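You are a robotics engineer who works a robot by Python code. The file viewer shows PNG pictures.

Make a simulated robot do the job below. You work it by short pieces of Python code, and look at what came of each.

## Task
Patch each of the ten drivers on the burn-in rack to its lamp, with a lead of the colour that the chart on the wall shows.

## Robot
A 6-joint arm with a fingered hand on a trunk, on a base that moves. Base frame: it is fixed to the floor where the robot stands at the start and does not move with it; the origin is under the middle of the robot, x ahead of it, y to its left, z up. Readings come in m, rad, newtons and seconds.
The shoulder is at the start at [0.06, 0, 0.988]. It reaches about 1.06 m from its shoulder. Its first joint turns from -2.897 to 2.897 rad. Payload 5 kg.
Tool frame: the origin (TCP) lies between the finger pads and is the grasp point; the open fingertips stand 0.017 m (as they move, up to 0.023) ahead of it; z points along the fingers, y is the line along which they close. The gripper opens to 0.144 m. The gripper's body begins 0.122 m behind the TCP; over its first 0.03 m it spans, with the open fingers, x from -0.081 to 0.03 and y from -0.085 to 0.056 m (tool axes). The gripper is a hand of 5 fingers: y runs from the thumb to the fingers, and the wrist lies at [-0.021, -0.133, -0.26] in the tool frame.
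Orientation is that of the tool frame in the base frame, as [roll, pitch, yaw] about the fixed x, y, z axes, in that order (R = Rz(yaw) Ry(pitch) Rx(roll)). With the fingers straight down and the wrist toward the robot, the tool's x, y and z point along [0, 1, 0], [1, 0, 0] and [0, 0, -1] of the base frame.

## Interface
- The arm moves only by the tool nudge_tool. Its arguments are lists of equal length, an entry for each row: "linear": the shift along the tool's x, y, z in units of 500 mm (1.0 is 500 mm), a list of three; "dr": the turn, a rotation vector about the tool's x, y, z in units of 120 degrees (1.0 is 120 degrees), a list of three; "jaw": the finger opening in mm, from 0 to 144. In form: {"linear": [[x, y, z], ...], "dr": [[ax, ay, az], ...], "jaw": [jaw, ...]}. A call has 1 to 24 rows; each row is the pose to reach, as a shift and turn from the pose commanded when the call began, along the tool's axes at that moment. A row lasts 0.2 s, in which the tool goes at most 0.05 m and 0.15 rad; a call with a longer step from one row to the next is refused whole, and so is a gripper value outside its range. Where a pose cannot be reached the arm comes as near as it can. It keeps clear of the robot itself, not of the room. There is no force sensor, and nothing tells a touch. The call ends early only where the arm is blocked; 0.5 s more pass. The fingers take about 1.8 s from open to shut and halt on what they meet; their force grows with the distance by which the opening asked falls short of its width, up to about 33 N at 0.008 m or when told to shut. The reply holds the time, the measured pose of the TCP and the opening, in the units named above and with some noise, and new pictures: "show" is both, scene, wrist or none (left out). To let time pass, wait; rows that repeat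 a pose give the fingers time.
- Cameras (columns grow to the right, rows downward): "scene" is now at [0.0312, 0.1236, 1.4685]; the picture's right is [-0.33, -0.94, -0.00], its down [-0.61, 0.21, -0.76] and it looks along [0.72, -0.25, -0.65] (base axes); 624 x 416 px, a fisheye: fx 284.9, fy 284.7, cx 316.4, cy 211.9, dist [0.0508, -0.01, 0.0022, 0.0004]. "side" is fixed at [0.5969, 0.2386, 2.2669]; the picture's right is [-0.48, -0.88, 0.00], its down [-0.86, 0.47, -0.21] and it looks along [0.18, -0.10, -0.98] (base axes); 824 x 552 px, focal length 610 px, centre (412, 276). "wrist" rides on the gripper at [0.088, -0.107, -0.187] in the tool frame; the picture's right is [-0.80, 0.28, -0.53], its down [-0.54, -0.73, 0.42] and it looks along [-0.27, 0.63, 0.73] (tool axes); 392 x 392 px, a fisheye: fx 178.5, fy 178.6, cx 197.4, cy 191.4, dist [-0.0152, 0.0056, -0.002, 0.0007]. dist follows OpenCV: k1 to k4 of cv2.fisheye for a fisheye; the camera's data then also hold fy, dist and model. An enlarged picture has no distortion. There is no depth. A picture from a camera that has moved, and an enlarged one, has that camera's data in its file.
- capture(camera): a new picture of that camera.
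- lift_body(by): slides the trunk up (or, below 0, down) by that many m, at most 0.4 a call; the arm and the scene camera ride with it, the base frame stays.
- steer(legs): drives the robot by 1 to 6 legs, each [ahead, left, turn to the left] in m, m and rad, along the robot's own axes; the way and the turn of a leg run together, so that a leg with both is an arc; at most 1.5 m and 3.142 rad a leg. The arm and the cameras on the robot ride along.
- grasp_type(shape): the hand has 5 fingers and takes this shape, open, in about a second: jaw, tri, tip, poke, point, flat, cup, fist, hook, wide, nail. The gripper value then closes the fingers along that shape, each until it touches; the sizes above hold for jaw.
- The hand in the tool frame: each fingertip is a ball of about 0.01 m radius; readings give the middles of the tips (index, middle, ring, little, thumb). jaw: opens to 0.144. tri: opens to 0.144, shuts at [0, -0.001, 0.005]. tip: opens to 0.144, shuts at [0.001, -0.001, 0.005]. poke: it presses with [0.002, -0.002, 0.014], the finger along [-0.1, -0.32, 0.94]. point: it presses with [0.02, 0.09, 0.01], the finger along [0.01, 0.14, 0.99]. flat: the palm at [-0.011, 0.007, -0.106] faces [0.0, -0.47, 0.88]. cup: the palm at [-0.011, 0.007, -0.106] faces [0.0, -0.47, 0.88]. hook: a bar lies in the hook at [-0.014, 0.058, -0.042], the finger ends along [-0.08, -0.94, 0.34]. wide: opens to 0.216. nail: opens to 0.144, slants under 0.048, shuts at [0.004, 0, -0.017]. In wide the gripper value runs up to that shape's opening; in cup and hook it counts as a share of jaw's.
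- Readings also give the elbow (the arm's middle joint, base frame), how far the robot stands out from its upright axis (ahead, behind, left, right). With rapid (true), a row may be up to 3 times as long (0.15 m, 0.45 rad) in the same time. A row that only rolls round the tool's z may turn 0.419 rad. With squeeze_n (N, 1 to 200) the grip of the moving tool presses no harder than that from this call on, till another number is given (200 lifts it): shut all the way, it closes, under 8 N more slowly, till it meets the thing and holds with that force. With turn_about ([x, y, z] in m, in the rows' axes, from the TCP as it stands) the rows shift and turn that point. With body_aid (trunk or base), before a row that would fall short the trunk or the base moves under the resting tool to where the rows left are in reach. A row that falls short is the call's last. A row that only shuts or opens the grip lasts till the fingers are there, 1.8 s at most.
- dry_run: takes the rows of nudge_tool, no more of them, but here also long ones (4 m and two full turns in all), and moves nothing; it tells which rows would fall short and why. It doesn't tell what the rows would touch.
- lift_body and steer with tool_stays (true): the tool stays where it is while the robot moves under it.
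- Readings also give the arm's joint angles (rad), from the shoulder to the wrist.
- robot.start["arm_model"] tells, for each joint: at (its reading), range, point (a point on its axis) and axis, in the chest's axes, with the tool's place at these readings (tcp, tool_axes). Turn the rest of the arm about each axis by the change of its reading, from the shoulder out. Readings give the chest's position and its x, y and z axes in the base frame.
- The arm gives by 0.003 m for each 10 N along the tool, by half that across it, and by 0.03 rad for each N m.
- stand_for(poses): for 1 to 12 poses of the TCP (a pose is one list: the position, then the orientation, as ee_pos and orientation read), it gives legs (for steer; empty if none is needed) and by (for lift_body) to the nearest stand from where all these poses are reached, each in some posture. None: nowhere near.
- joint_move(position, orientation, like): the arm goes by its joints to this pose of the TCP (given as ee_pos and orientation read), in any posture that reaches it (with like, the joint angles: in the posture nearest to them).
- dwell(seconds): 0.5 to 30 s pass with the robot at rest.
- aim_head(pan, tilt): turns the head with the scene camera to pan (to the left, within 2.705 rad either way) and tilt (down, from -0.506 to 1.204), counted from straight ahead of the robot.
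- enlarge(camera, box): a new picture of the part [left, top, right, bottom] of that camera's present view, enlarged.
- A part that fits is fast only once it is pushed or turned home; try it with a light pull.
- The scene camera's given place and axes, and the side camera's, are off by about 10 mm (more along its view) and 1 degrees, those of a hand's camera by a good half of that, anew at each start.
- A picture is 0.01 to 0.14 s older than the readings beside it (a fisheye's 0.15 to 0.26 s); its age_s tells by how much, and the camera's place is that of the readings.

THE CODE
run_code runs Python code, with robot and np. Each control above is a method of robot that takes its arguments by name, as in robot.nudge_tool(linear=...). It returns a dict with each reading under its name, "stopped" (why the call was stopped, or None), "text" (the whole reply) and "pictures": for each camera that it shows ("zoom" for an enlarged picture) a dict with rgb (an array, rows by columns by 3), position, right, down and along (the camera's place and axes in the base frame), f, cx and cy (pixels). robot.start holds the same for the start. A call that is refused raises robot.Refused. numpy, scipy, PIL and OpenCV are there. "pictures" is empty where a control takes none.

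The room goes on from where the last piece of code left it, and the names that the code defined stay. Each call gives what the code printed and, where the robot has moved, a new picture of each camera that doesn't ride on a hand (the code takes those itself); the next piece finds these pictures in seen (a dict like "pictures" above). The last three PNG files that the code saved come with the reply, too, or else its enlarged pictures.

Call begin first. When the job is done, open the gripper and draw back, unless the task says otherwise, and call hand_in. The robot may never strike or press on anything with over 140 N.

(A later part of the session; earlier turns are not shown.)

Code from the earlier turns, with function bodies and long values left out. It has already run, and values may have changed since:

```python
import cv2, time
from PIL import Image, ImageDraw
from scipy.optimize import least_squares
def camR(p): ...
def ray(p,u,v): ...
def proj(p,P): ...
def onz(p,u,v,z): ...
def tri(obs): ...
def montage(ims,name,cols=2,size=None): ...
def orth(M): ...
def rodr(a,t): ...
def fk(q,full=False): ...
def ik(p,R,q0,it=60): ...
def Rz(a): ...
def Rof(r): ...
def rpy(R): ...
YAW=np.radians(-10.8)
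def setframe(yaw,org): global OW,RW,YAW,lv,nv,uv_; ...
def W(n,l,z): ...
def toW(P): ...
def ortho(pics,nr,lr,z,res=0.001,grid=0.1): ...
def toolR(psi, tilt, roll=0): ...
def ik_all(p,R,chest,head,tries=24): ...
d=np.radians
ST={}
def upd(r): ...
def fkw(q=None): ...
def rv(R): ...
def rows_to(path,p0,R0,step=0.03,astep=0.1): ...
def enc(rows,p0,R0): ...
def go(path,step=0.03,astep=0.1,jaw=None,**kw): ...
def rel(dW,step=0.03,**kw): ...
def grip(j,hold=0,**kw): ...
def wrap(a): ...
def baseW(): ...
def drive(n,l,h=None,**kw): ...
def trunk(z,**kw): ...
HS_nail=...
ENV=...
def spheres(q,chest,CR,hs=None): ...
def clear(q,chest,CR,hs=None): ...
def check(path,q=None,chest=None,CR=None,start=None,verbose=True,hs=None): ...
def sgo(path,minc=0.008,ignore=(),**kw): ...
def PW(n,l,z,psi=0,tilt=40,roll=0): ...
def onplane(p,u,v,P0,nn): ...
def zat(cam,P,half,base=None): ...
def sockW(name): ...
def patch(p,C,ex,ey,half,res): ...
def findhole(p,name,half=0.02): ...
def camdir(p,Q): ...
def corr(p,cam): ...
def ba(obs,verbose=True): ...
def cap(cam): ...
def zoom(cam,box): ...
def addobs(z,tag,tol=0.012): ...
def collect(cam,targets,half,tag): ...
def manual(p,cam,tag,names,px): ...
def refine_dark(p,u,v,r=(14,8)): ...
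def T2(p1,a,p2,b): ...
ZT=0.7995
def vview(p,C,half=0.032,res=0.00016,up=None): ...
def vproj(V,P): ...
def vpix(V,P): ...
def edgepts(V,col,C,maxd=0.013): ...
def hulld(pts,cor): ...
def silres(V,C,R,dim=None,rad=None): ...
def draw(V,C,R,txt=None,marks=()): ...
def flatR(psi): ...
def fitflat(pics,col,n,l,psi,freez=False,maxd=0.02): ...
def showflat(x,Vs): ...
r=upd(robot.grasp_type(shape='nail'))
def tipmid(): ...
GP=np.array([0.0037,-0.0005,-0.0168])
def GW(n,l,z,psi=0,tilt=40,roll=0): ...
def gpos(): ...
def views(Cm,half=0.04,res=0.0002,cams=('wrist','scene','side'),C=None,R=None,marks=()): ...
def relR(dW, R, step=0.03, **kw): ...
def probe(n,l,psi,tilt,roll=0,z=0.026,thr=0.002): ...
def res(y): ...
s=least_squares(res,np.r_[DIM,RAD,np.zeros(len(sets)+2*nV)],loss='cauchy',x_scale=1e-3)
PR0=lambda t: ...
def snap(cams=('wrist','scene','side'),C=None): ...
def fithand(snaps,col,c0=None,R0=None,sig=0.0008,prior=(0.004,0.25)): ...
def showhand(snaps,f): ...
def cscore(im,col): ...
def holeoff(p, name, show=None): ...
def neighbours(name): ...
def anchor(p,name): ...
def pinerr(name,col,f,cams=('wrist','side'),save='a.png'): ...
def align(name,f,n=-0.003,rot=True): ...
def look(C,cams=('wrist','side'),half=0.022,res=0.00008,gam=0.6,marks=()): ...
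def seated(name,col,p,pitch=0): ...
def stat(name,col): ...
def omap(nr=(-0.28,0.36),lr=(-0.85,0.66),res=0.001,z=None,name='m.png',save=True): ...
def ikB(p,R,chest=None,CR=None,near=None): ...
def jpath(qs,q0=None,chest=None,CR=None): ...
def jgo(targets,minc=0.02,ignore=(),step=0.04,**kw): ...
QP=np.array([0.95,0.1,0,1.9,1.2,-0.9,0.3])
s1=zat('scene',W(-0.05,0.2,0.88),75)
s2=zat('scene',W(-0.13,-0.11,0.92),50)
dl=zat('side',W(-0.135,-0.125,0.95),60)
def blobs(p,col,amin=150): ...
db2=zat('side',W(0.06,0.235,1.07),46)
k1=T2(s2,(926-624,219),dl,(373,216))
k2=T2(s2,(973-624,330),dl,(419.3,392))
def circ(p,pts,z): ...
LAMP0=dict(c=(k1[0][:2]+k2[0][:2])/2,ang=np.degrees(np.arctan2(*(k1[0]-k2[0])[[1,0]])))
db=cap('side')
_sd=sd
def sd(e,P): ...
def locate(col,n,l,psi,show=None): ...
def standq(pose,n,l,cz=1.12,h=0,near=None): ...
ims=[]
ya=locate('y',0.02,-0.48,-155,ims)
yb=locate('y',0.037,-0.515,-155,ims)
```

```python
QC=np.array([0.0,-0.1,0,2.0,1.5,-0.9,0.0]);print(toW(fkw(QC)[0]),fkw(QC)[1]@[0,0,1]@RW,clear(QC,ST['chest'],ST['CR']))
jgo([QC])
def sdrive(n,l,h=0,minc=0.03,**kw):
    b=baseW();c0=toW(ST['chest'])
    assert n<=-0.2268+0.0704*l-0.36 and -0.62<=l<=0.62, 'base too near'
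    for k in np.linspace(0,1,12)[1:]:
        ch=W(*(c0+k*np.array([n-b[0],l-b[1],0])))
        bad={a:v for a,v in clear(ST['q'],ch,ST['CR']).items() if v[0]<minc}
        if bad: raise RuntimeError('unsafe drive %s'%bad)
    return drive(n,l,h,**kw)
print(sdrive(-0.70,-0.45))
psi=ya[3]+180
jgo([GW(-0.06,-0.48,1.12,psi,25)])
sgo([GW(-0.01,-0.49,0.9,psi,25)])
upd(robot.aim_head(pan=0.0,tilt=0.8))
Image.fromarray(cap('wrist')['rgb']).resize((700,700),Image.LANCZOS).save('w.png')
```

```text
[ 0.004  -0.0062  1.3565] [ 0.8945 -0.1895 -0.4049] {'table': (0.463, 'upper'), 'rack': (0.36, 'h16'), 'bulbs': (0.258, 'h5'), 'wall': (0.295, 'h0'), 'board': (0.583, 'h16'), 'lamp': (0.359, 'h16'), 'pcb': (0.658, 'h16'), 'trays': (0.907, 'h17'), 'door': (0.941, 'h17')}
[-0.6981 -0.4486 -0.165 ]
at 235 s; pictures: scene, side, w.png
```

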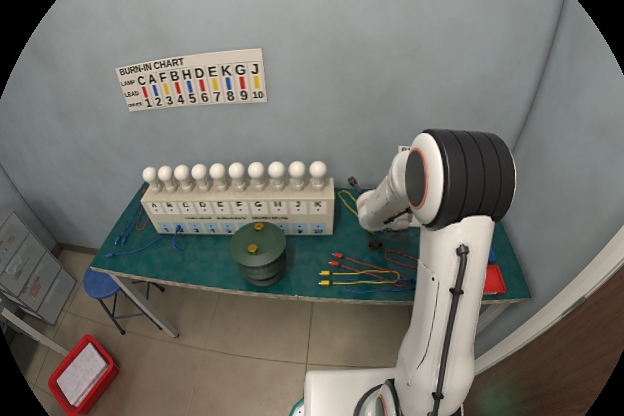

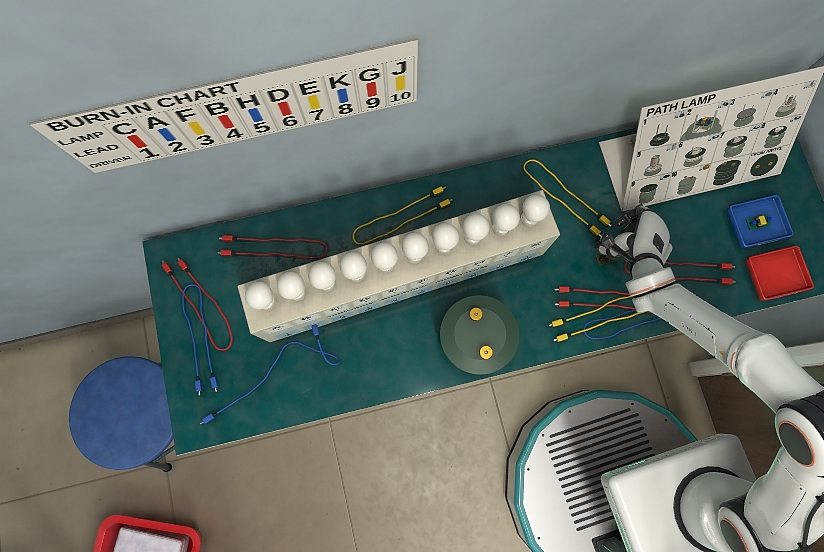

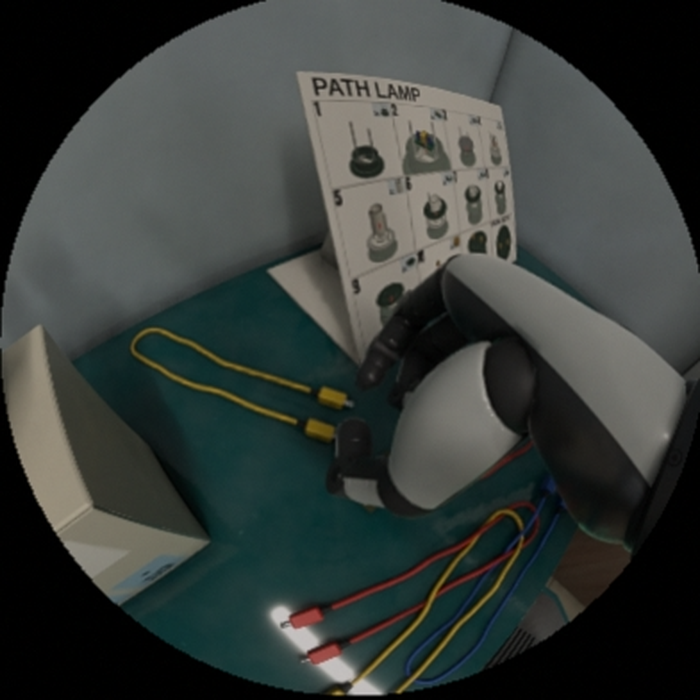

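```python
def zc(): return (gpos()[2]+toW(fkw()[0]+fkw()[1]@GP)[2])/2-ZT
def pick(col,x,rev=False,tilt=30,slide=-0.022,back=0.003,side=0.0,jaw=22,dpsi=0,wcheck=True,minc=0.004,ignore=(),lift=0.032,hov=0.045):
    # x: plug (n,l,z,psi).  slide: where to land along the tool's heading
    psi=x[3]+(180 if rev else 0)+dpsi;a=np.array([np.cos(d(psi)),np.sin(d(psi))]);lf=np.array([-a[1],a[0]])
    ig=('table',)+tuple(ignore);c=np.array(x[:2]);ims=[]
    if abs(ST['jaw']-jaw)>0.5: grip(jaw,squeeze_n=8)
    if wcheck:
        sgo([GW(*(c-0.035*a),ZT+hov,psi,tilt)],ignore=ig,minc=minc);upd(robot.dwell(seconds=0.5))
        xw,V=fitflat([zat('wrist',W(*x[:3]),33)],col,x[0],x[1],x[3],maxd=0.012);ims+=showflat(xw,V)
        if xw is not None:
            print('wrist-side diff mm',((xw[:2]-c)*1000).round(1),round(xw[3]-x[3],1),'res',round(xw[4],2))
            if np.linalg.norm(xw[:2]-c)<0.005 and xw[4]<0.3: c=0.4*c+0.6*xw[:2]
    pin=np.array([np.cos(d(x[3])),np.sin(d(x[3]))]);g=c-back*pin+side*lf;Rc=toolR(d(psi),d(tilt))
    sgo([GW(*(g+slide*a),ZT+max(hov,0.04),psi,tilt),GW(*(g+slide*a),ZT+0.026,psi,tilt)],ignore=ig,minc=minc)
    c_=check([GW(*(g+slide*a),ZT+0.011,psi,tilt),GW(*g,ZT+0.011,psi,tilt)],verbose=False)
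    bad={k:v for k,v in c_['worst'].items() if v[0]<minc and k not in ig}
    if bad or not c_['ok']: raise RuntimeError('pick unsafe %s %s'%(bad,c_['ok']))
    e=g+slide*a-gpos()[:2];relR([*e,0.013-zc()],Rc,step=0.006);z1=zc()
    if slide: relR([*(-slide*a),0],Rc,step=0.005)
    relR([0,0,-0.004],Rc);print('land',round(z1,4),'down',round(zc(),4),'xy err',((gpos()[:2]-g)*1000).round(1),'rot',rv(Rc.T@ST['R']).round(3))
    if zc()>0.0145:
        relR([0,0,0.03],Rc,step=0.01);ims+=look(W(*x[:3]),half=0.04,res=0.0002);montage(ims,'a.png',cols=3);raise RuntimeError('tips did not reach the bench')
    grip(0,squeeze_n=8);g1=ST['gap']
    relR([0,0,lift],Rc,step=0.008);grip(0,hold=1,squeeze_n=20);print('gap',g1,ST['gap'])
    return ims
ims=pick('y',ya,rev=True,tilt=22,slide=0.018,back=0.0,ignore=('board',),hov=0.06)
montage(ims+look(ST['p']+ST['R']@GP,half=0.04,res=0.0002),'a.png',cols=3)
```

```text
wrist-side diff mm [1.6 0.4] 0.0 res 0.08
land 0.0164 down 0.0157 xy err [ 3.6 -0.6] rot [-0.012  0.003 -0.011]
Traceback (most recent call last):
  File "code48", line 27, in <module>
    ims=pick('y',ya,rev=True,tilt=22,slide=0.018,back=0.0,ignore=('board',),hov=0.06)
  File "code48", line 23, in pick
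    relR([0,0,0.03],Rc,step=0.01);ims+=look(W(*x[:3]),half=0.04,res=0.0002);montage(ims,'a.png',cols=3);raise RuntimeError('tips did not reach the bench')
                                                                                                        ^^^^^^^^^^^^^^^^^^^^^^^^^^^^^^^^^^^^^^^^^^^^^^^^^^
RuntimeError: tips did not reach the bench
at 242 s; pictures: scene, side, a.png
```

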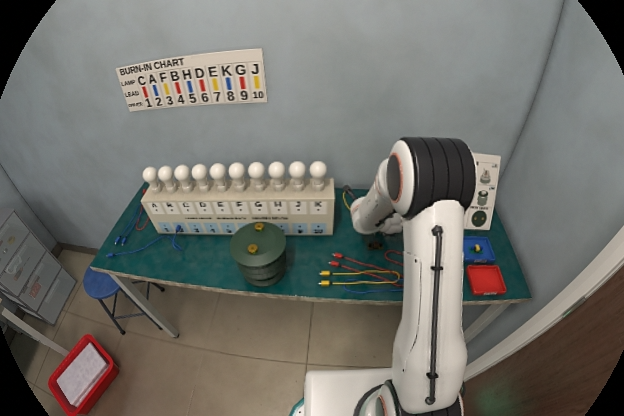

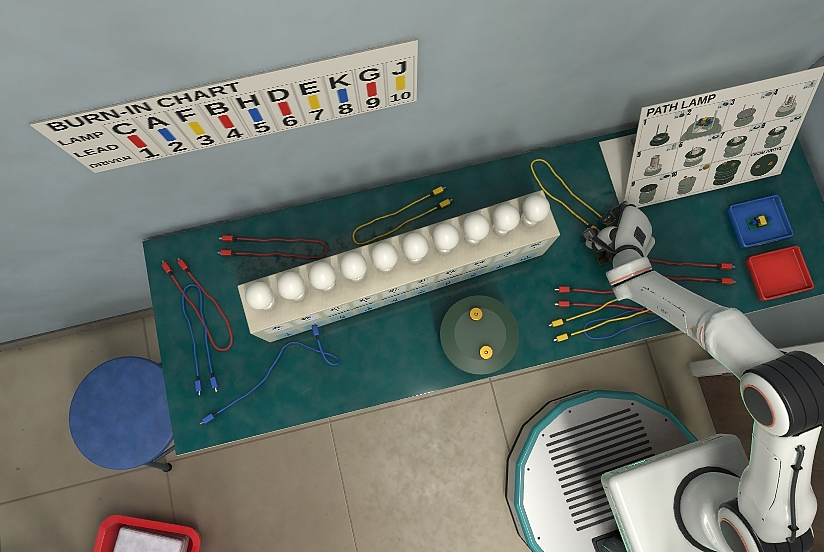

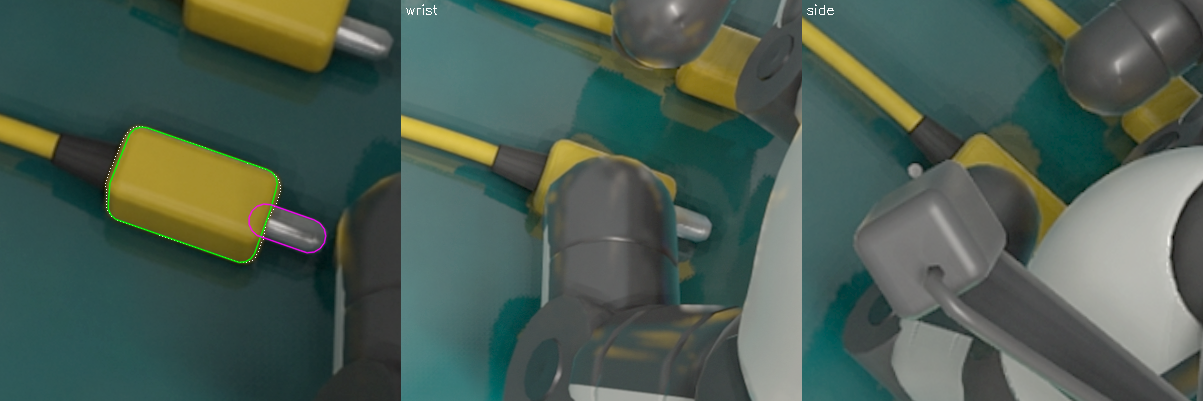

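```python
sgo([GW(-0.06,-0.53,0.9,psi,30)],ignore=('table','board'))
ims=[];ya=locate('y',*ya[[0,1,3]],ims);yb=locate('y',yb[0]-0.012,yb[1]-0.006,yb[3],ims);print(ya,yb)
o=omap((-0.1,0.15),(-0.62,-0.37),0.0005,save=False)
Cm=ST['p']+ST['R']@GP
montage([o]+look(Cm,cams=('wrist','side'),half=0.05,res=0.0002),'a.png',cols=3);print(ST['tips'])
```

```text
[   0.0171   -0.4881    0.806  -151.5602    0.0729] [   0.0171   -0.5311    0.806  -151.6922    0.114 ]
[[ 0.0025  0.0219 -0.015 ]
 [-0.0121 -0.0044 -0.0675]
 [-0.0357 -0.0105 -0.0779]
 [-0.0519 -0.0114 -0.0882]
 [ 0.0026 -0.022  -0.0167]]
at 244 s; pictures: scene, side, a.png
```

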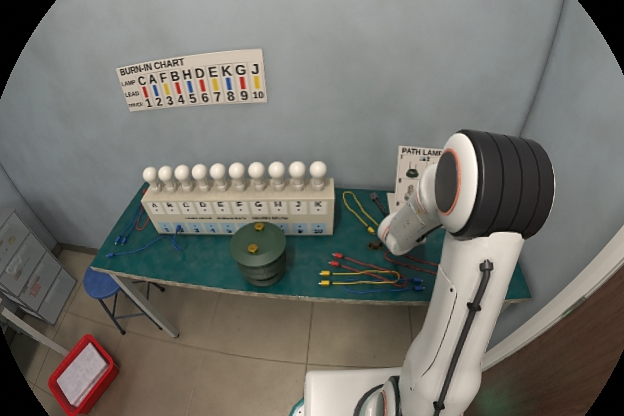

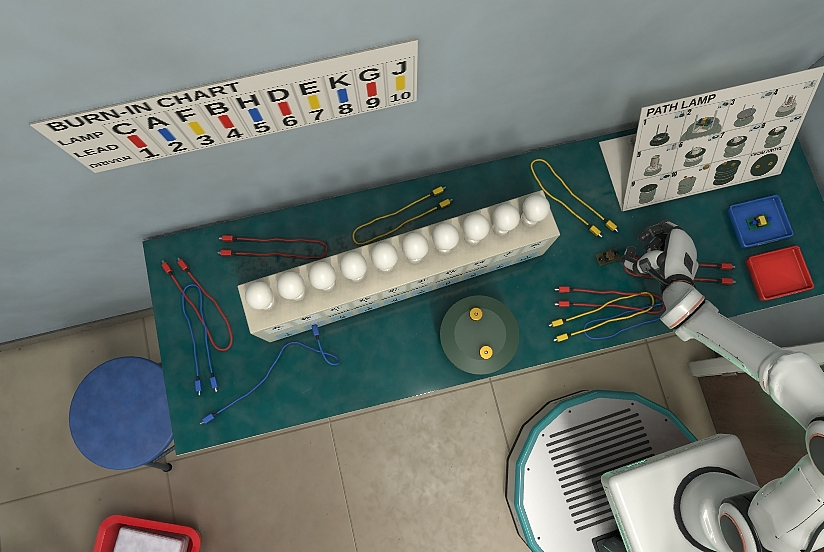

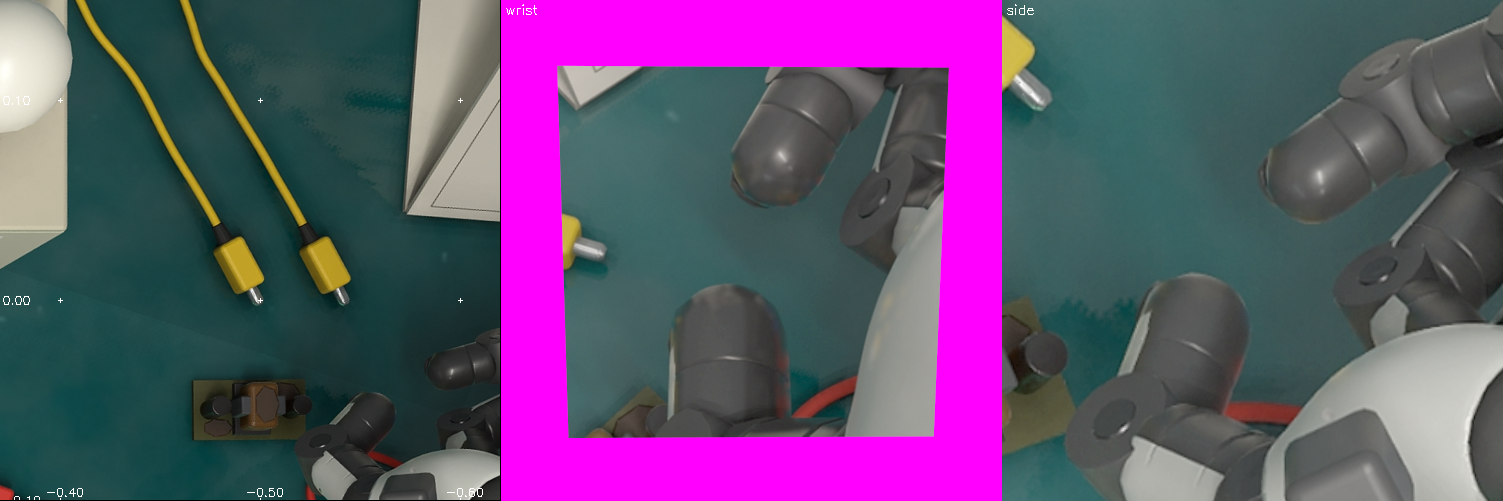

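```python
ims=pick('y',ya,rev=True,tilt=22,slide=0.010,back=0.004,side=0.0035,ignore=('board',),hov=0.06)
montage(ims+look(ST['p']+ST['R']@GP,half=0.04,res=0.0002),'a.png',cols=3)
```

```text
wrist-side diff mm [ 0.5 -0.7] 0.1 res 0.07
Traceback (most recent call last):
  File "code50", line 2, in <module>
    ims=pick('y',ya,rev=True,tilt=22,slide=0.010,back=0.004,side=0.0035,ignore=('board',),hov=0.06)
  File "code48", line 18, in pick
    if bad or not c_['ok']: raise RuntimeError('pick unsafe %s %s'%(bad,c_['ok']))
                            ^^^^^^^^^^^^^^^^^^^^^^^^^^^^^^^^^^^^^^^^^^^^^^^^^^^^^^
RuntimeError: pick unsafe {'pcb': (0.003, 'h16')} True
at 246 s; pictures: scene, side, 589_zoom.png
```

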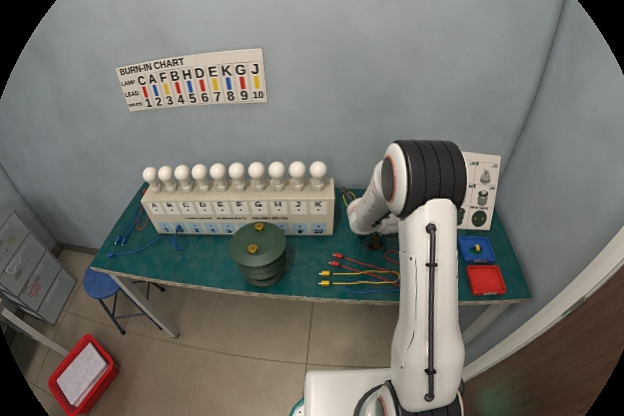

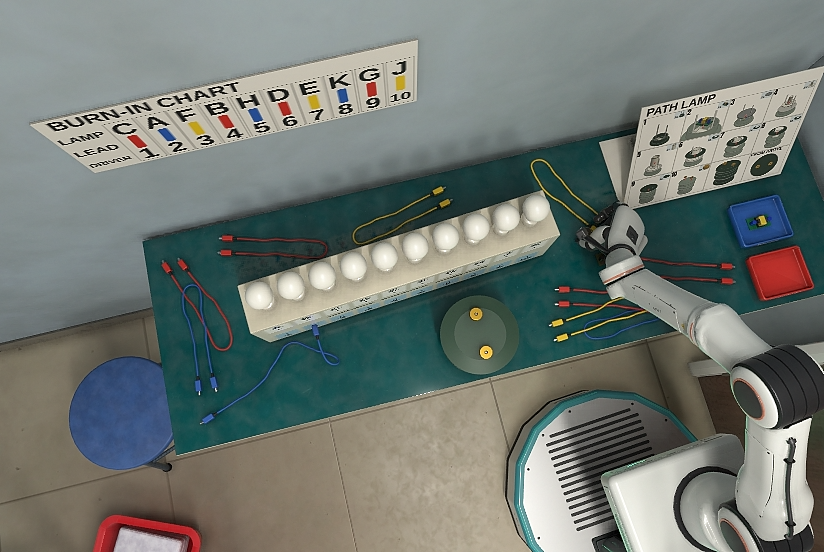

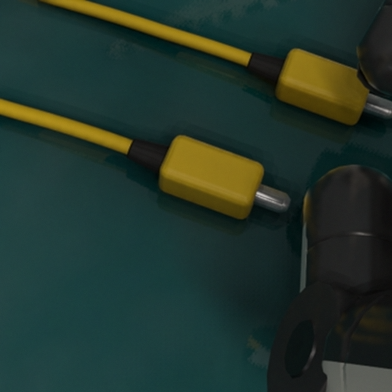

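```python
ims=pick('y',ya,rev=True,tilt=19,slide=0.008,back=0.004,side=0.0035,ignore=('board',),hov=0.04,wcheck=False)
montage(ims+look(ST['p']+ST['R']@GP,half=0.04,res=0.0002),'a.png',cols=3)
```

```text
land 0.0128 down 0.0121 xy err [-0.1 -0.2] rot [-0.002 -0.002  0.   ]
gap 0.013 0.0069
at 252 s; pictures: scene, side, a.png
```

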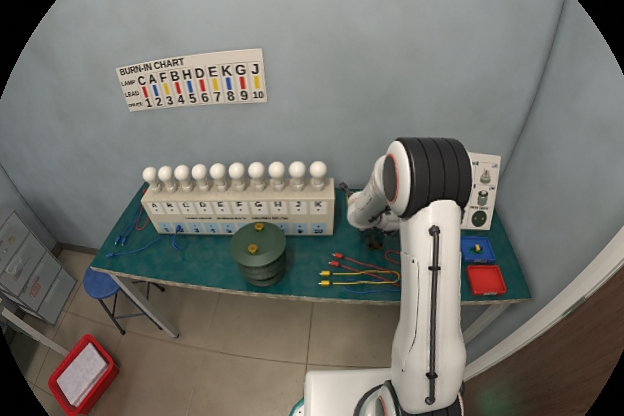

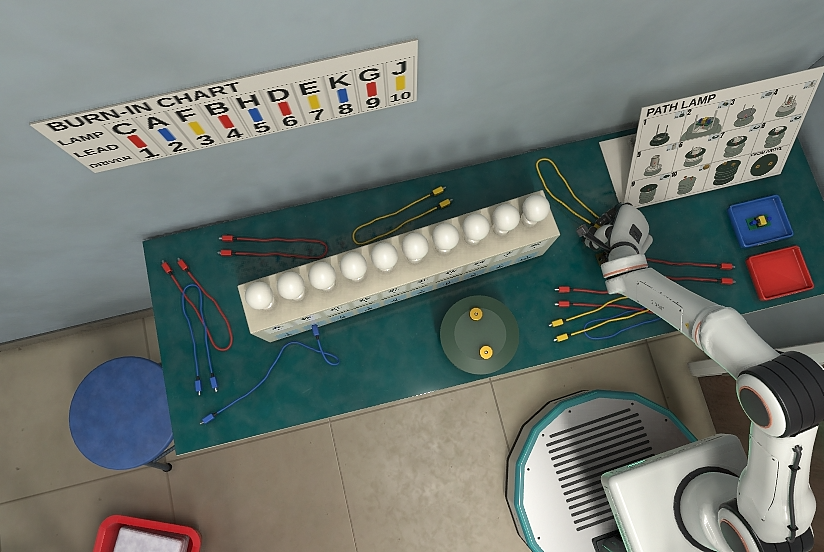

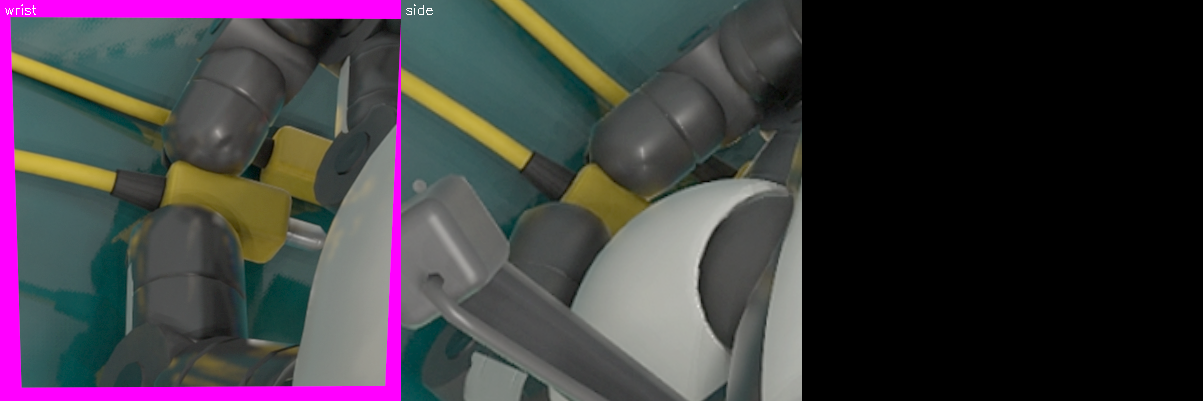

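```python
g=gpos()
pth=[GW(g[0],g[1],1.0,psi,25),GW(g[0]+0.02,g[1]+0.01,1.2,psi+5,40),GW(g[0]+0.02,g[1]+0.02,1.36,psi+10,50)]
check(pth)
sgo(pth,ignore=('table','board'),step=0.02)
upd(robot.aim_head(pan=-0.15,tilt=0.55));print(ST['gap'],ST['q'])
s=zat('scene',W(g[0],g[1],1.08),110);Image.fromarray(s['rgb']).save('a.png')
```

```text
ik False jump 0.1 lim [2.78 1.42 0.6  0.   2.25 1.18] j6 -0.45 {'bulbs': (0.036, 'h25'), 'board': (0.014, 'h2')}
ik False jump 0.1 lim [2.78 1.42 0.6  0.   2.25 1.18] j6 -0.45 {'bulbs': (0.036, 'h25'), 'board': (0.014, 'h2')}
Traceback (most recent call last):
  File "code52", line 5, in <module>
    sgo(pth,ignore=('table','board'),step=0.02)
    ~~~^^^^^^^^^^^^^^^^^^^^^^^^^^^^^^^^^^^^^^^^
  File "code13", line 48, in sgo
    check(path);raise RuntimeError('unsafe path %s'%bad)
                ^^^^^^^^^^^^^^^^^^^^^^^^^^^^^^^^^^^^^^^^
RuntimeError: unsafe path {}
at 252 s; pictures: none, as the robot has not moved
```

```python
for z in (1.0,1.18,1.35):
    print('z',z)
    for tilt in (20,40,60,80):
        row=[]
        for ps_ in (-30,0,30,60,90,120):
            q=ikB(*GW(g[0],g[1],z,ps_,tilt));row.append('   none        ' if q is None else '%5.1f%5.1f%5.1f'%(q[4],q[5],q[6]))
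        print(tilt,' | '.join(row))
```

```text
z 1.0
20    none         |   2.6 -1.2 -0.4 |   2.3 -0.6 -1.0 |    none         |  -2.1 -0.6  2.5 |  -2.0 -1.2  2.3
40   2.6 -1.5  0.4 |   2.1 -0.9  0.1 |   1.1 -0.3  0.2 |  -1.2 -0.4  2.1 |  -1.6 -1.0  2.4 |  -1.7 -1.6  2.6
60   2.3 -1.5  0.9 |   1.5 -1.0  0.9 |   0.4 -0.8  1.3 |  -0.8 -0.9  2.0 |  -1.3 -1.3  2.5 |  -1.4 -1.9  2.9
80   2.2 -1.7  1.4 |   1.4 -1.4  1.6 |   0.4 -1.3  1.8 |  -0.5 -1.4  2.2 |  -1.0 -1.6  2.6 |    none        
z 1.18
20    none         |   2.8 -1.5 -0.6 |   2.8 -1.0 -1.4 |    none         |  -2.3 -1.0  3.0 |  -2.0 -1.5  2.7
40   2.8 -1.8  0.2 |   2.4 -1.1 -0.3 |   2.5 -0.4 -1.2 |    none         |  -1.8 -1.2  2.9 |  -1.6 -1.9  3.0
60   2.5 -1.7  0.6 |   1.9 -1.0  0.3 |   0.6 -0.2  0.8 |  -1.3 -0.7  2.6 |  -1.5 -1.4  2.9 |    none        
80   2.2 -1.8  1.1 |   1.5 -1.2  1.1 |   0.2 -0.8  1.6 |  -0.8 -1.1  2.5 |  -1.1 -1.6  2.9 |    none        
z 1.35
20    none         |    none         |    none         |    none         |    none         |    none        
40    none         |   2.7 -1.4 -0.6 |    none         |    none         |    none         |    none        
60   2.6 -1.9  0.3 |   2.3 -1.1 -0.2 |   2.8 -0.3 -1.4 |    none         |    none         |    none        
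80   2.3 -1.8  0.8 |   1.7 -1.0  0.5 |   0.2 -0.3  1.4 |  -1.2 -0.9  2.9 |    none         |    none
at 252 s; pictures: none, as the robot has not moved
```

```python
pth=[GW(g[0],g[1],0.95,psi-5,25),GW(g[0],g[1]+0.01,1.08,5,35),GW(g[0]+0.02,g[1]+0.02,1.36,0,50)]
sgo(pth,ignore=('table','board'),step=0.02)
upd(robot.aim_head(pan=-0.15,tilt=0.55));print(ST['gap'],ST['q'])
s=zat('scene',W(g[0],g[1],1.08),110);Image.fromarray(s['rgb']).save('a.png')
```

```text
0.0065 [-0.25   0.108  0.     1.489  2.525 -1.295 -0.377]
at 261 s; pictures: scene, side, a.png
```

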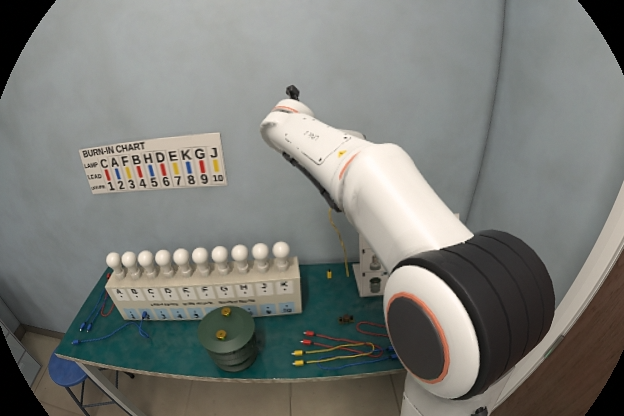

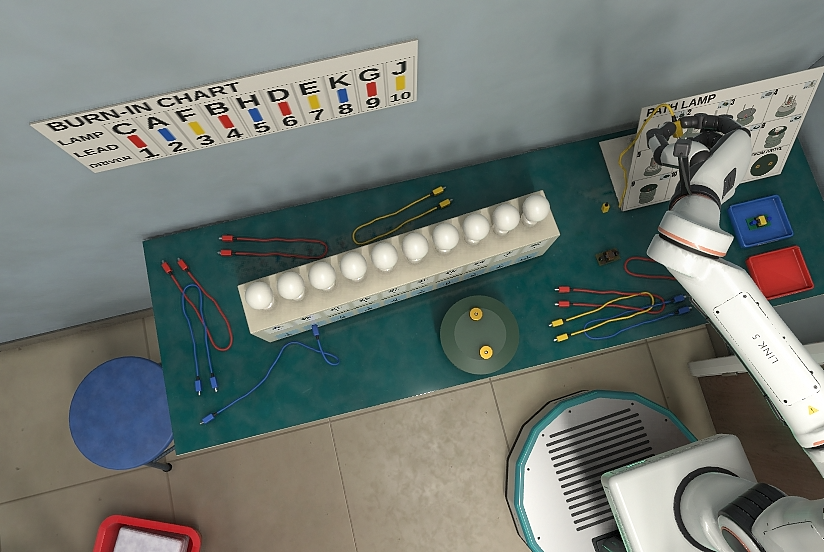

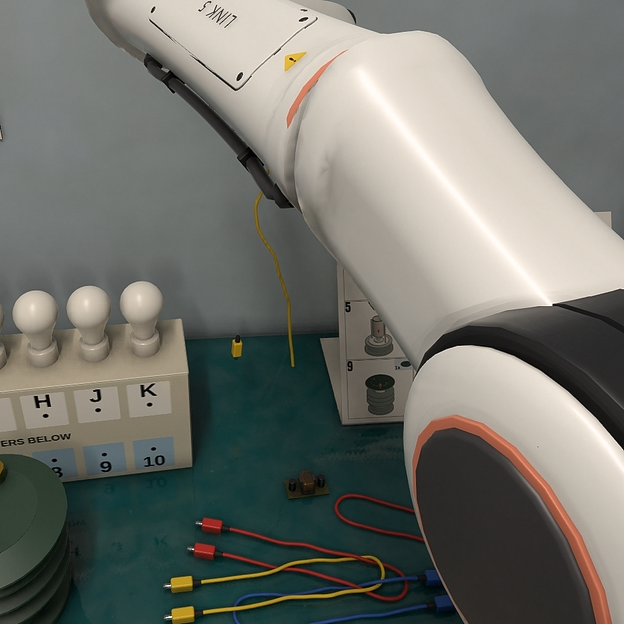

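```python
ims=[]
for k in range(3):
    upd(robot.dwell(seconds=3));ims.append(zat('scene',W(g[0]+0.04,g[1],1.0),60)['rgb'])
montage(ims,'a.png',cols=3,size=420)
```

```text
at 275 s; pictures: scene, side, a.png
```

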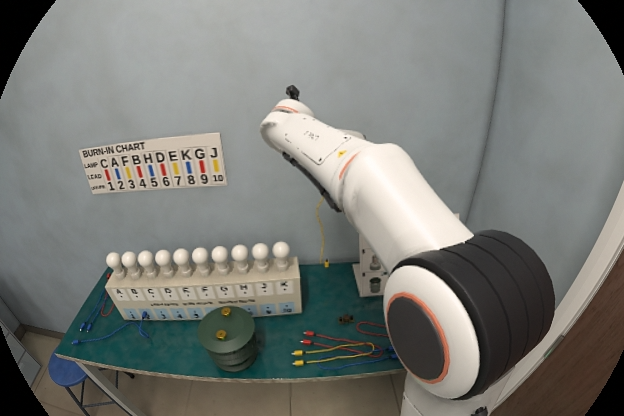

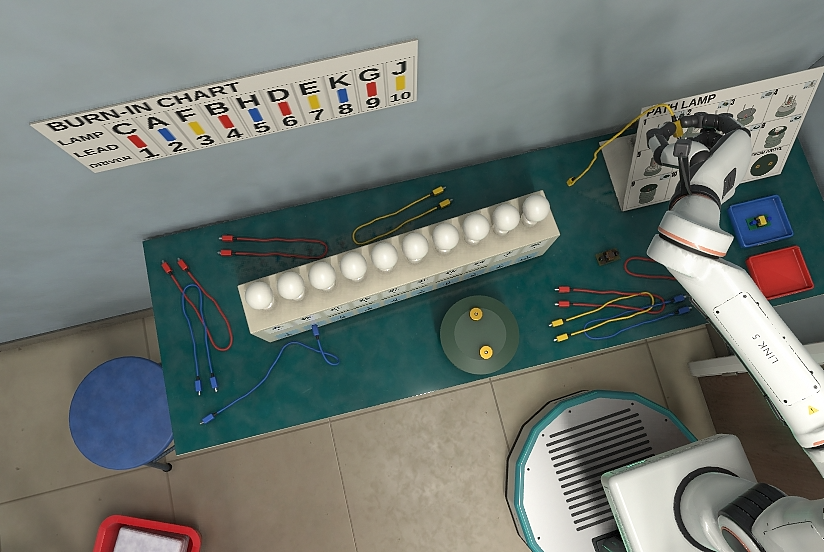

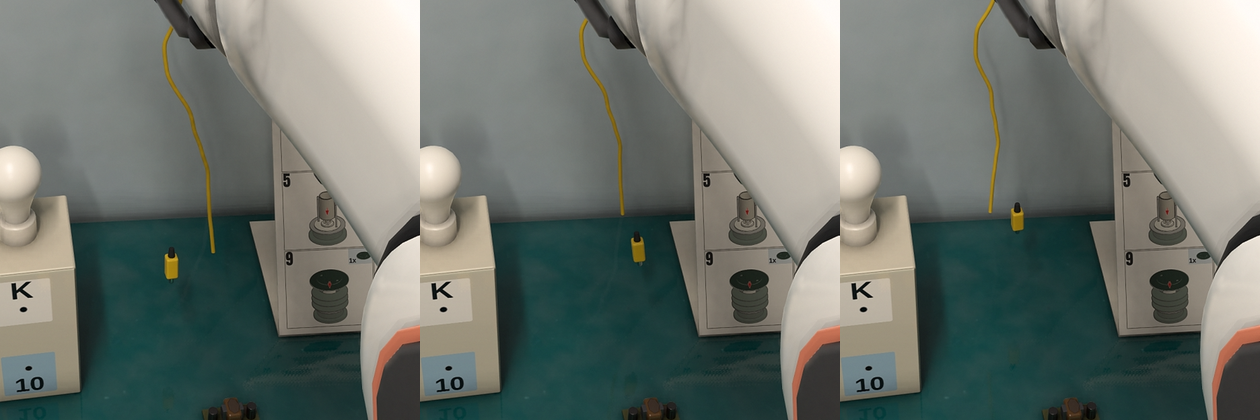

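```python
def smooth(pose,vmax=0.035,minc=0.008,ignore=()):
    # one straight move with ramps of one swing period, so that a hanging plug stays calm
    c=check([pose],verbose=False);bad={k:v for k,v in c['worst'].items() if v[0]<minc and k not in ignore}
    if not c['ok'] or c['jump']>0.6 or bad: check([pose]);raise RuntimeError('unsafe smooth %s'%bad)
    p0,R0=ST['p'].copy(),ST['R'].copy();p1,R1=pose;D=np.linalg.norm(p1-p0);w=rv(R0.T@R1)
    m=int(np.clip(np.ceil(max(D/vmax,np.linalg.norm(w)/0.1)),7,18));v=np.convolve(np.ones(m),np.ones(7));s=np.cumsum(v)/v.sum()
    lin,dr=enc([(p0+(p1-p0)*k,R0@cv2.Rodrigues(w*k)[0]) for k in s],p0,R0)
    r=upd(robot.nudge_tool(linear=lin,dr=dr,jaw=[ST['jaw']]*len(s)))
    if r['stopped'] or np.linalg.norm(ST['p']-p1)>0.012: print(r['text'][:300]);raise RuntimeError('smooth fell short')
smooth(GW(-0.19,-0.47,1.46,0,55))
print(sdrive(-0.72,0.1))
print(gpos())
upd(robot.aim_head(pan=-0.1,tilt=0.6))
s=zat('scene',W(-0.12,0.08,1.05),110);Image.fromarray(s['rgb']).save('a.png')
```

```text
[-0.7239  0.1058 -0.0504]
[-0.2137  0.0807  1.458 ]
at 288 s; pictures: scene, side, a.png
```

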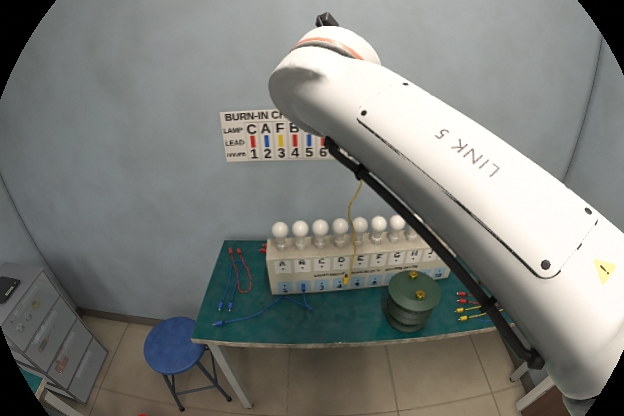

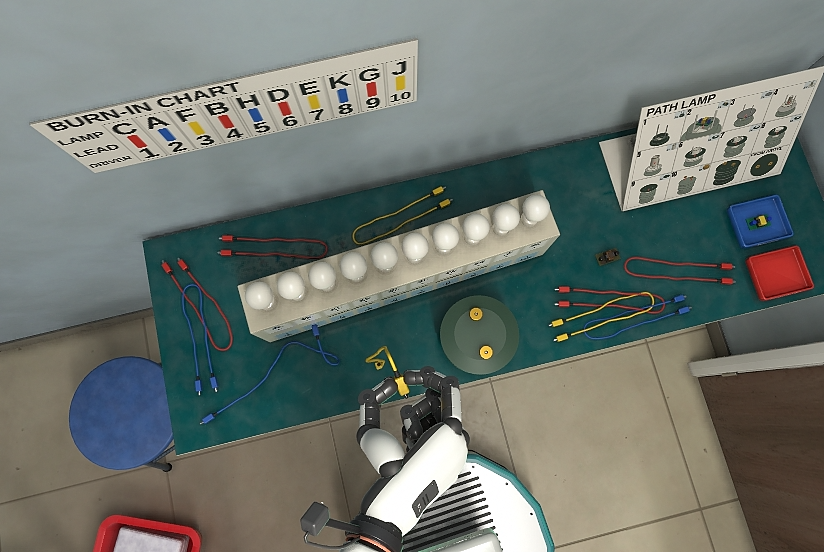

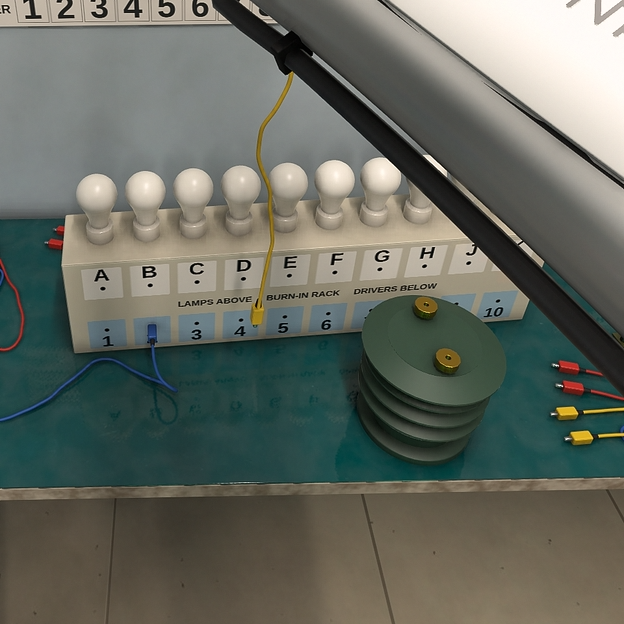

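```python
db=cap('side');P,e=T2(s,(257,315),db,(379,364));print(P,e,P-gpos())
hang=P-gpos()
tgt=np.array([-0.14,0.37])-hang[:2];ztouch=ZT+0.0225-hang[2];print(tgt,ztouch)
check([GW(*tgt,ztouch+0.04,0,55),GW(tgt[0],tgt[1]-0.12,ztouch-0.05,0,55),GW(-0.17,0.1,1.05,0,40),GW(-0.17,0.07,0.9,0,25),GW(-0.17,0.07,0.815,0,19)])
```

```text
[-0.146   0.1146  1.0184] 1.12 [ 0.0673  0.0332 -0.4402]
[-0.2073  0.3368] 1.2622359597413797
ik True jump 0.11 lim [1.87 0.98 0.18 0.15 0.9  2.48] j6 -0.86 {'table': (0.004, 'h0'), 'lamp': (0.029, 'h2')}
at 292 s; pictures: none, as the robot has not moved
```

```python
smooth(GW(*tgt,ztouch+0.02,0,55))
sgo([GW(*tgt,ztouch-0.004,0,55)],step=0.008);upd(robot.dwell(seconds=1))
pth=[GW(tgt[0],tgt[1]-0.10,ztouch-0.045,0,55),GW(-0.19,0.16,1.10,10,45),GW(-0.16,0.10,0.95,45,35),GW(-0.15,0.09,0.86,55,22),GW(-0.15,0.09,ZT+0.016,55,19)]
check(pth)
sgo(pth,step=0.015,ignore=('table',),minc=0.015)
grip(26,hold=1);sgo([GW(-0.15,0.09,0.9,55,25)],ignore=('table',))
jgo([GW(-0.25,0.1,1.15,10,40),QP])
upd(robot.aim_head(pan=-0.1,tilt=0.85))
o=omap((-0.28,0.1),(-0.3,0.66))
```

```text
ik False jump 0.42 lim [1.87 1.22 0.   0.18 0.97 2.12] j6 -0.39 {'table': (0.004, 'h0'), 'lamp': (0.009, 'h17')}
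ik False jump 0.42 lim [1.87 1.22 0.   0.18 0.97 2.12] j6 -0.39 {'table': (0.004, 'h0'), 'lamp': (0.009, 'h17')}
Traceback (most recent call last):
  File "code58", line 6, in <module>
    sgo(pth,step=0.015,ignore=('table',),minc=0.015)
    ~~~^^^^^^^^^^^^^^^^^^^^^^^^^^^^^^^^^^^^^^^^^^^^^
  File "code13", line 48, in sgo
    check(path);raise RuntimeError('unsafe path %s'%bad)
                ^^^^^^^^^^^^^^^^^^^^^^^^^^^^^^^^^^^^^^^^
RuntimeError: unsafe path {'lamp': (0.009, 'h17')}
at 302 s; pictures: scene, side
```

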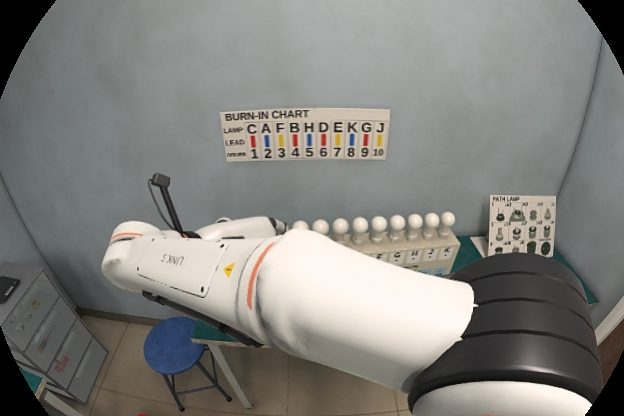

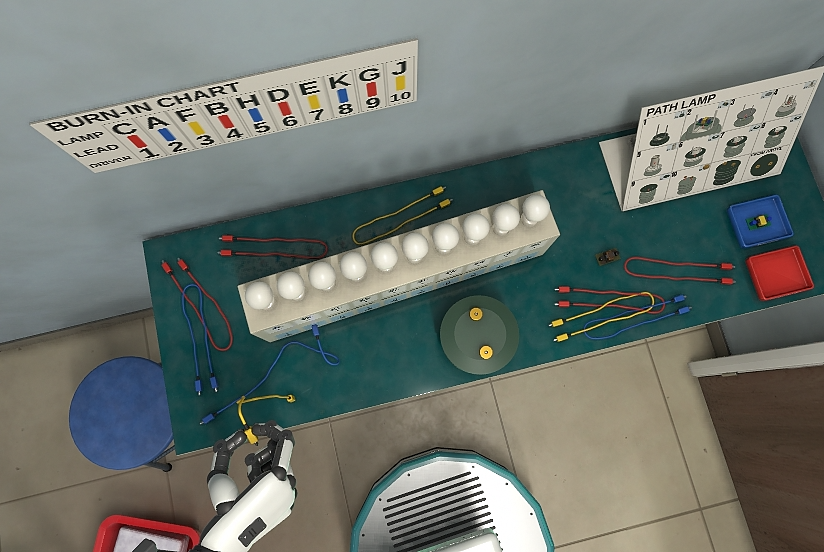

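```python
pth=[GW(tgt[0],tgt[1]-0.10,ztouch-0.045,0,55),GW(-0.18,0.16,1.10,0,40),GW(-0.15,0.11,0.95,5,25),GW(-0.14,0.10,0.86,20,19),GW(-0.14,0.10,ZT+0.016,25,19)]
check(pth)
sgo(pth,step=0.015,ignore=('table',),minc=0.015)
grip(26,hold=1);sgo([GW(-0.14,0.10,0.9,15,22)],ignore=('table',))
jgo([GW(-0.2,0.1,1.15,0,40),QP])
upd(robot.aim_head(pan=-0.1,tilt=0.85))
o=omap((-0.28,0.1),(-0.3,0.66))
```

```text
ik True jump 0.15 lim [1.87 1.27 0.26 0.18 0.97 2.42] j6 -0.66 {'table': (0.004, 'h0')}
at 325 s; pictures: scene, side, m.png
```

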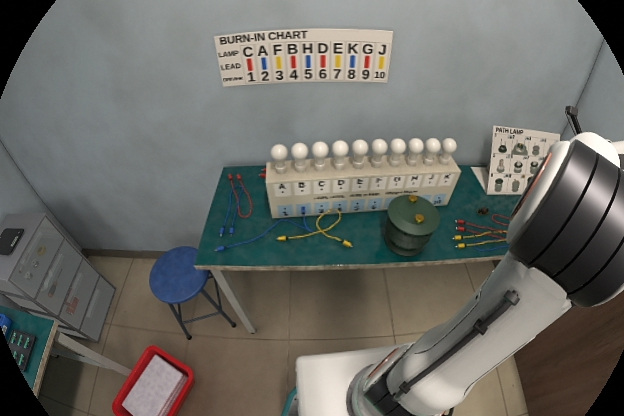

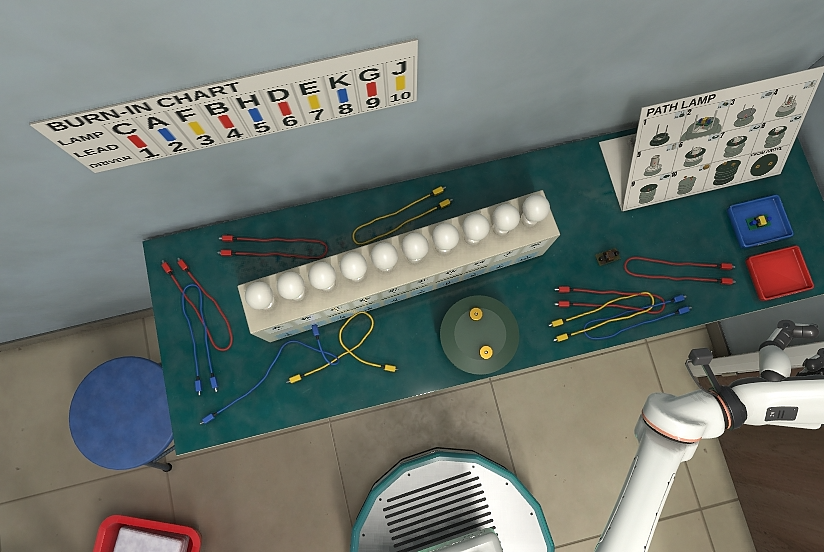

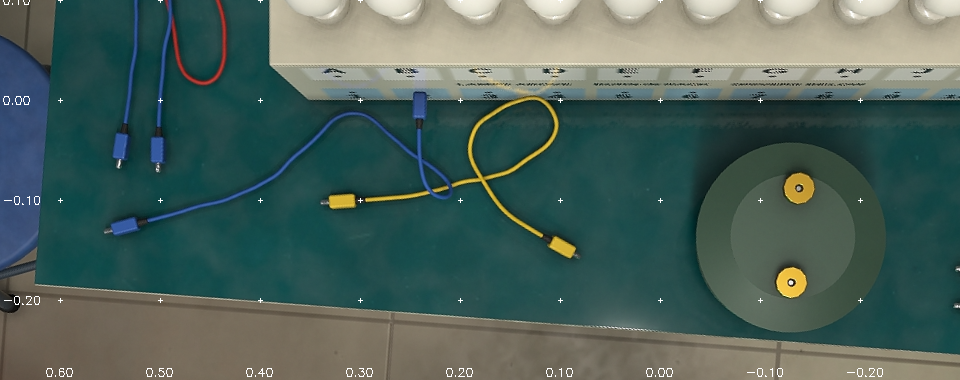

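```python
jgo([QC,GW(-0.2,-0.05,1.2,45,30)])
r=upd(robot.grasp_type(shape='wide'));ST['jaw']=216;print(r['fingertips'],r['finger_gap'])
ims=[]
for j in (216,172,150):
    r=grip(j,hold=1,squeeze_n=200);print(j,r['fingertips'],r['finger_gap']);ims.append(cap('wrist')['rgb'])
grip(216,hold=1)
montage(ims,'a.png',cols=3,size=520)
```

```text
Traceback (most recent call last):
  File "code60", line 2, in <module>
    jgo([QC,GW(-0.2,-0.05,1.2,45,30)])
    ~~~^^^^^^^^^^^^^^^^^^^^^^^^^^^^^^^
  File "code43", line 28, in jgo
    if q is None: raise RuntimeError('no ik')
                  ^^^^^^^^^^^^^^^^^^^^^^^^^^^
RuntimeError: no ik
at 325 s; pictures: none, as the robot has not moved
```

```python
def TW(n,l,z,psi,tilt=0,roll=0,off=(-0.012,0,0)):
    R=toolR(d(psi),d(tilt),d(roll));return (W(n,l,z)-R@np.array(off),R)
HS_wide=np.array([[0.009,0.118,-0.022,.012],[-0.016,0.118,-0.022,.012],[-0.04,0.118,-0.028,.012],[-0.062,0.11,-0.05,.012],[0,-0.118,-0.025,.012],[0.01,0.09,-0.07,.015],[-0.04,0.09,-0.07,.015],[0.01,-0.09,-0.07,.018]]+HS_nail[18:].tolist()+[[0.015,0.045,-0.10,.017],[-0.066,0.03,-0.095,.015],[0.01,-0.05,-0.11,.025]])
LP=(0.115,-0.458)
for (bn,bl,cz) in [(-0.66,-0.3,1.17),(-0.66,-0.45,1.17),(-0.66,-0.3,1.05)]:
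    ch=W(bn,bl,cz);CR=Rz(YAW)
    p0=TW(-0.1475,-0.1105,1.06,170);q=ikB(*p0,ch,CR,near=np.array([0,0.6,0,1.8,-1.8,-1,1.5]))
    if q is None: print('none');continue
    print(bn,bl,cz,q)
    c=check([TW(-0.1475,-0.1105,0.92,170),TW(-0.1475,-0.1105,0.98,170),TW(-0.15,-0.458,0.98,120),TW(*LP,0.98,95),TW(*LP,0.92,95),TW(*LP,1.06,95)],q=q,chest=ch,CR=CR,hs=HS_wide);print(c['q'])
```

```text
-0.66 -0.3 1.17 [-0.1273  0.1169  0.      2.0471 -2.0494 -1.0935  1.6915]
ik True jump 0.17 lim [2.26 1.33 0.31 0.32 1.77 0.36] j6 -0.42 {'rack': (0.036, 'h2'), 'bulbs': (0.036, 'h15'), 'wall': (0.015, 'h2'), 'board': (0.035, 'h12'), 'lamp': (0.001, 'h7')}
[ 0.2983  0.5534  0.      1.435  -2.5441 -0.6796  2.6446]
-0.66 -0.45 1.17 [-0.439   0.2245  0.      1.9104 -2.1177 -0.894   1.902 ]
ik False jump 0.21 lim [2.42 1.39 0.17 0.04 1.97 0.  ] j6 -0.26 {'rack': (0.036, 'h2'), 'bulbs': (0.036, 'h15'), 'wall': (0.015, 'h2'), 'board': (0.035, 'h12'), 'lamp': (0.001, 'h7')}
[ 0.0503  0.481   0.      1.5461 -2.8193 -0.5563  3.002 ]
-0.66 -0.3 1.05 [-0.1271 -0.0011  0.      1.8721 -2.0764 -1.3603  2.0085]
ik True jump 0.13 lim [2.26 1.41 0.43 0.29 1.5  0.13] j6 -0.64 {'rack': (0.036, 'h2'), 'bulbs': (0.036, 'h15'), 'wall': (0.015, 'h2'), 'board': (0.035, 'h12'), 'lamp': (0.001, 'h7')}
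[ 0.2984  0.4824  0.      1.2452 -2.5721 -0.9679  2.8705]
at 325 s; pictures: none, as the robot has not moved
```

```python
LP=(0.10,-0.458)
jgo([QC]);print(sdrive(-0.66,-0.3));print(trunk(1.17))
qh=ikB(*TW(-0.1475,-0.1105,1.10,170),near=np.array([0,0.3,0,1.8,-1.8,-1,1.5]));print(qh)
jgo([np.array([0,0.0,0,1.9,0,-0.9,0.9]),qh])
r=upd(robot.grasp_type(shape='wide'));ST['jaw']=216;HS=HS_wide;print(r['fingertips'],r['finger_gap'])
ims=[]
for j in (216,172,150):
    r=grip(j,hold=1,squeeze_n=200);print(j,r['fingertips'],r['finger_gap']);ims.append(cap('wrist')['rgb'])
grip(216,hold=1)
upd(robot.aim_head(pan=0.1,tilt=0.8))
montage(ims,'a.png',cols=3,size=520)
```

```text
[-0.66   -0.3025  0.2361]
1.1696
[-0.1282  0.0572  0.      2.0081 -2.0693 -1.1771  1.8026]
[[0.0037, 0.114, -0.0224], [-0.0162, 0.114, -0.0221], [-0.0404, 0.1046, -0.0208], [-0.0672, 0.1016, -0.0433], [-0.0012, -0.1184, -0.0207]] 0.2142
216 [[0.0074, 0.1181, -0.0255], [-0.0163, 0.1183, -0.0232], [-0.039, 0.1185, -0.0298], [-0.0656, 0.1103, -0.0542], [-0.0002, -0.12, -0.0232]] 0.2159
172 [[0.0079, 0.0951, -0.0042], [-0.0145, 0.0965, -0.0021], [-0.0391, 0.0969, -0.0094], [-0.0618, 0.0923, -0.0349], [0.0007, -0.0967, -0.0051]] 0.1725
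150 [[0.0082, 0.0844, 0.0032], [-0.0149, 0.0853, 0.0042], [-0.0389, 0.0859, -0.0006], [-0.0607, 0.082, -0.028], [-0.0002, -0.086, 0.0008]] 0.1502
at 354 s; pictures: scene, side, a.png
```

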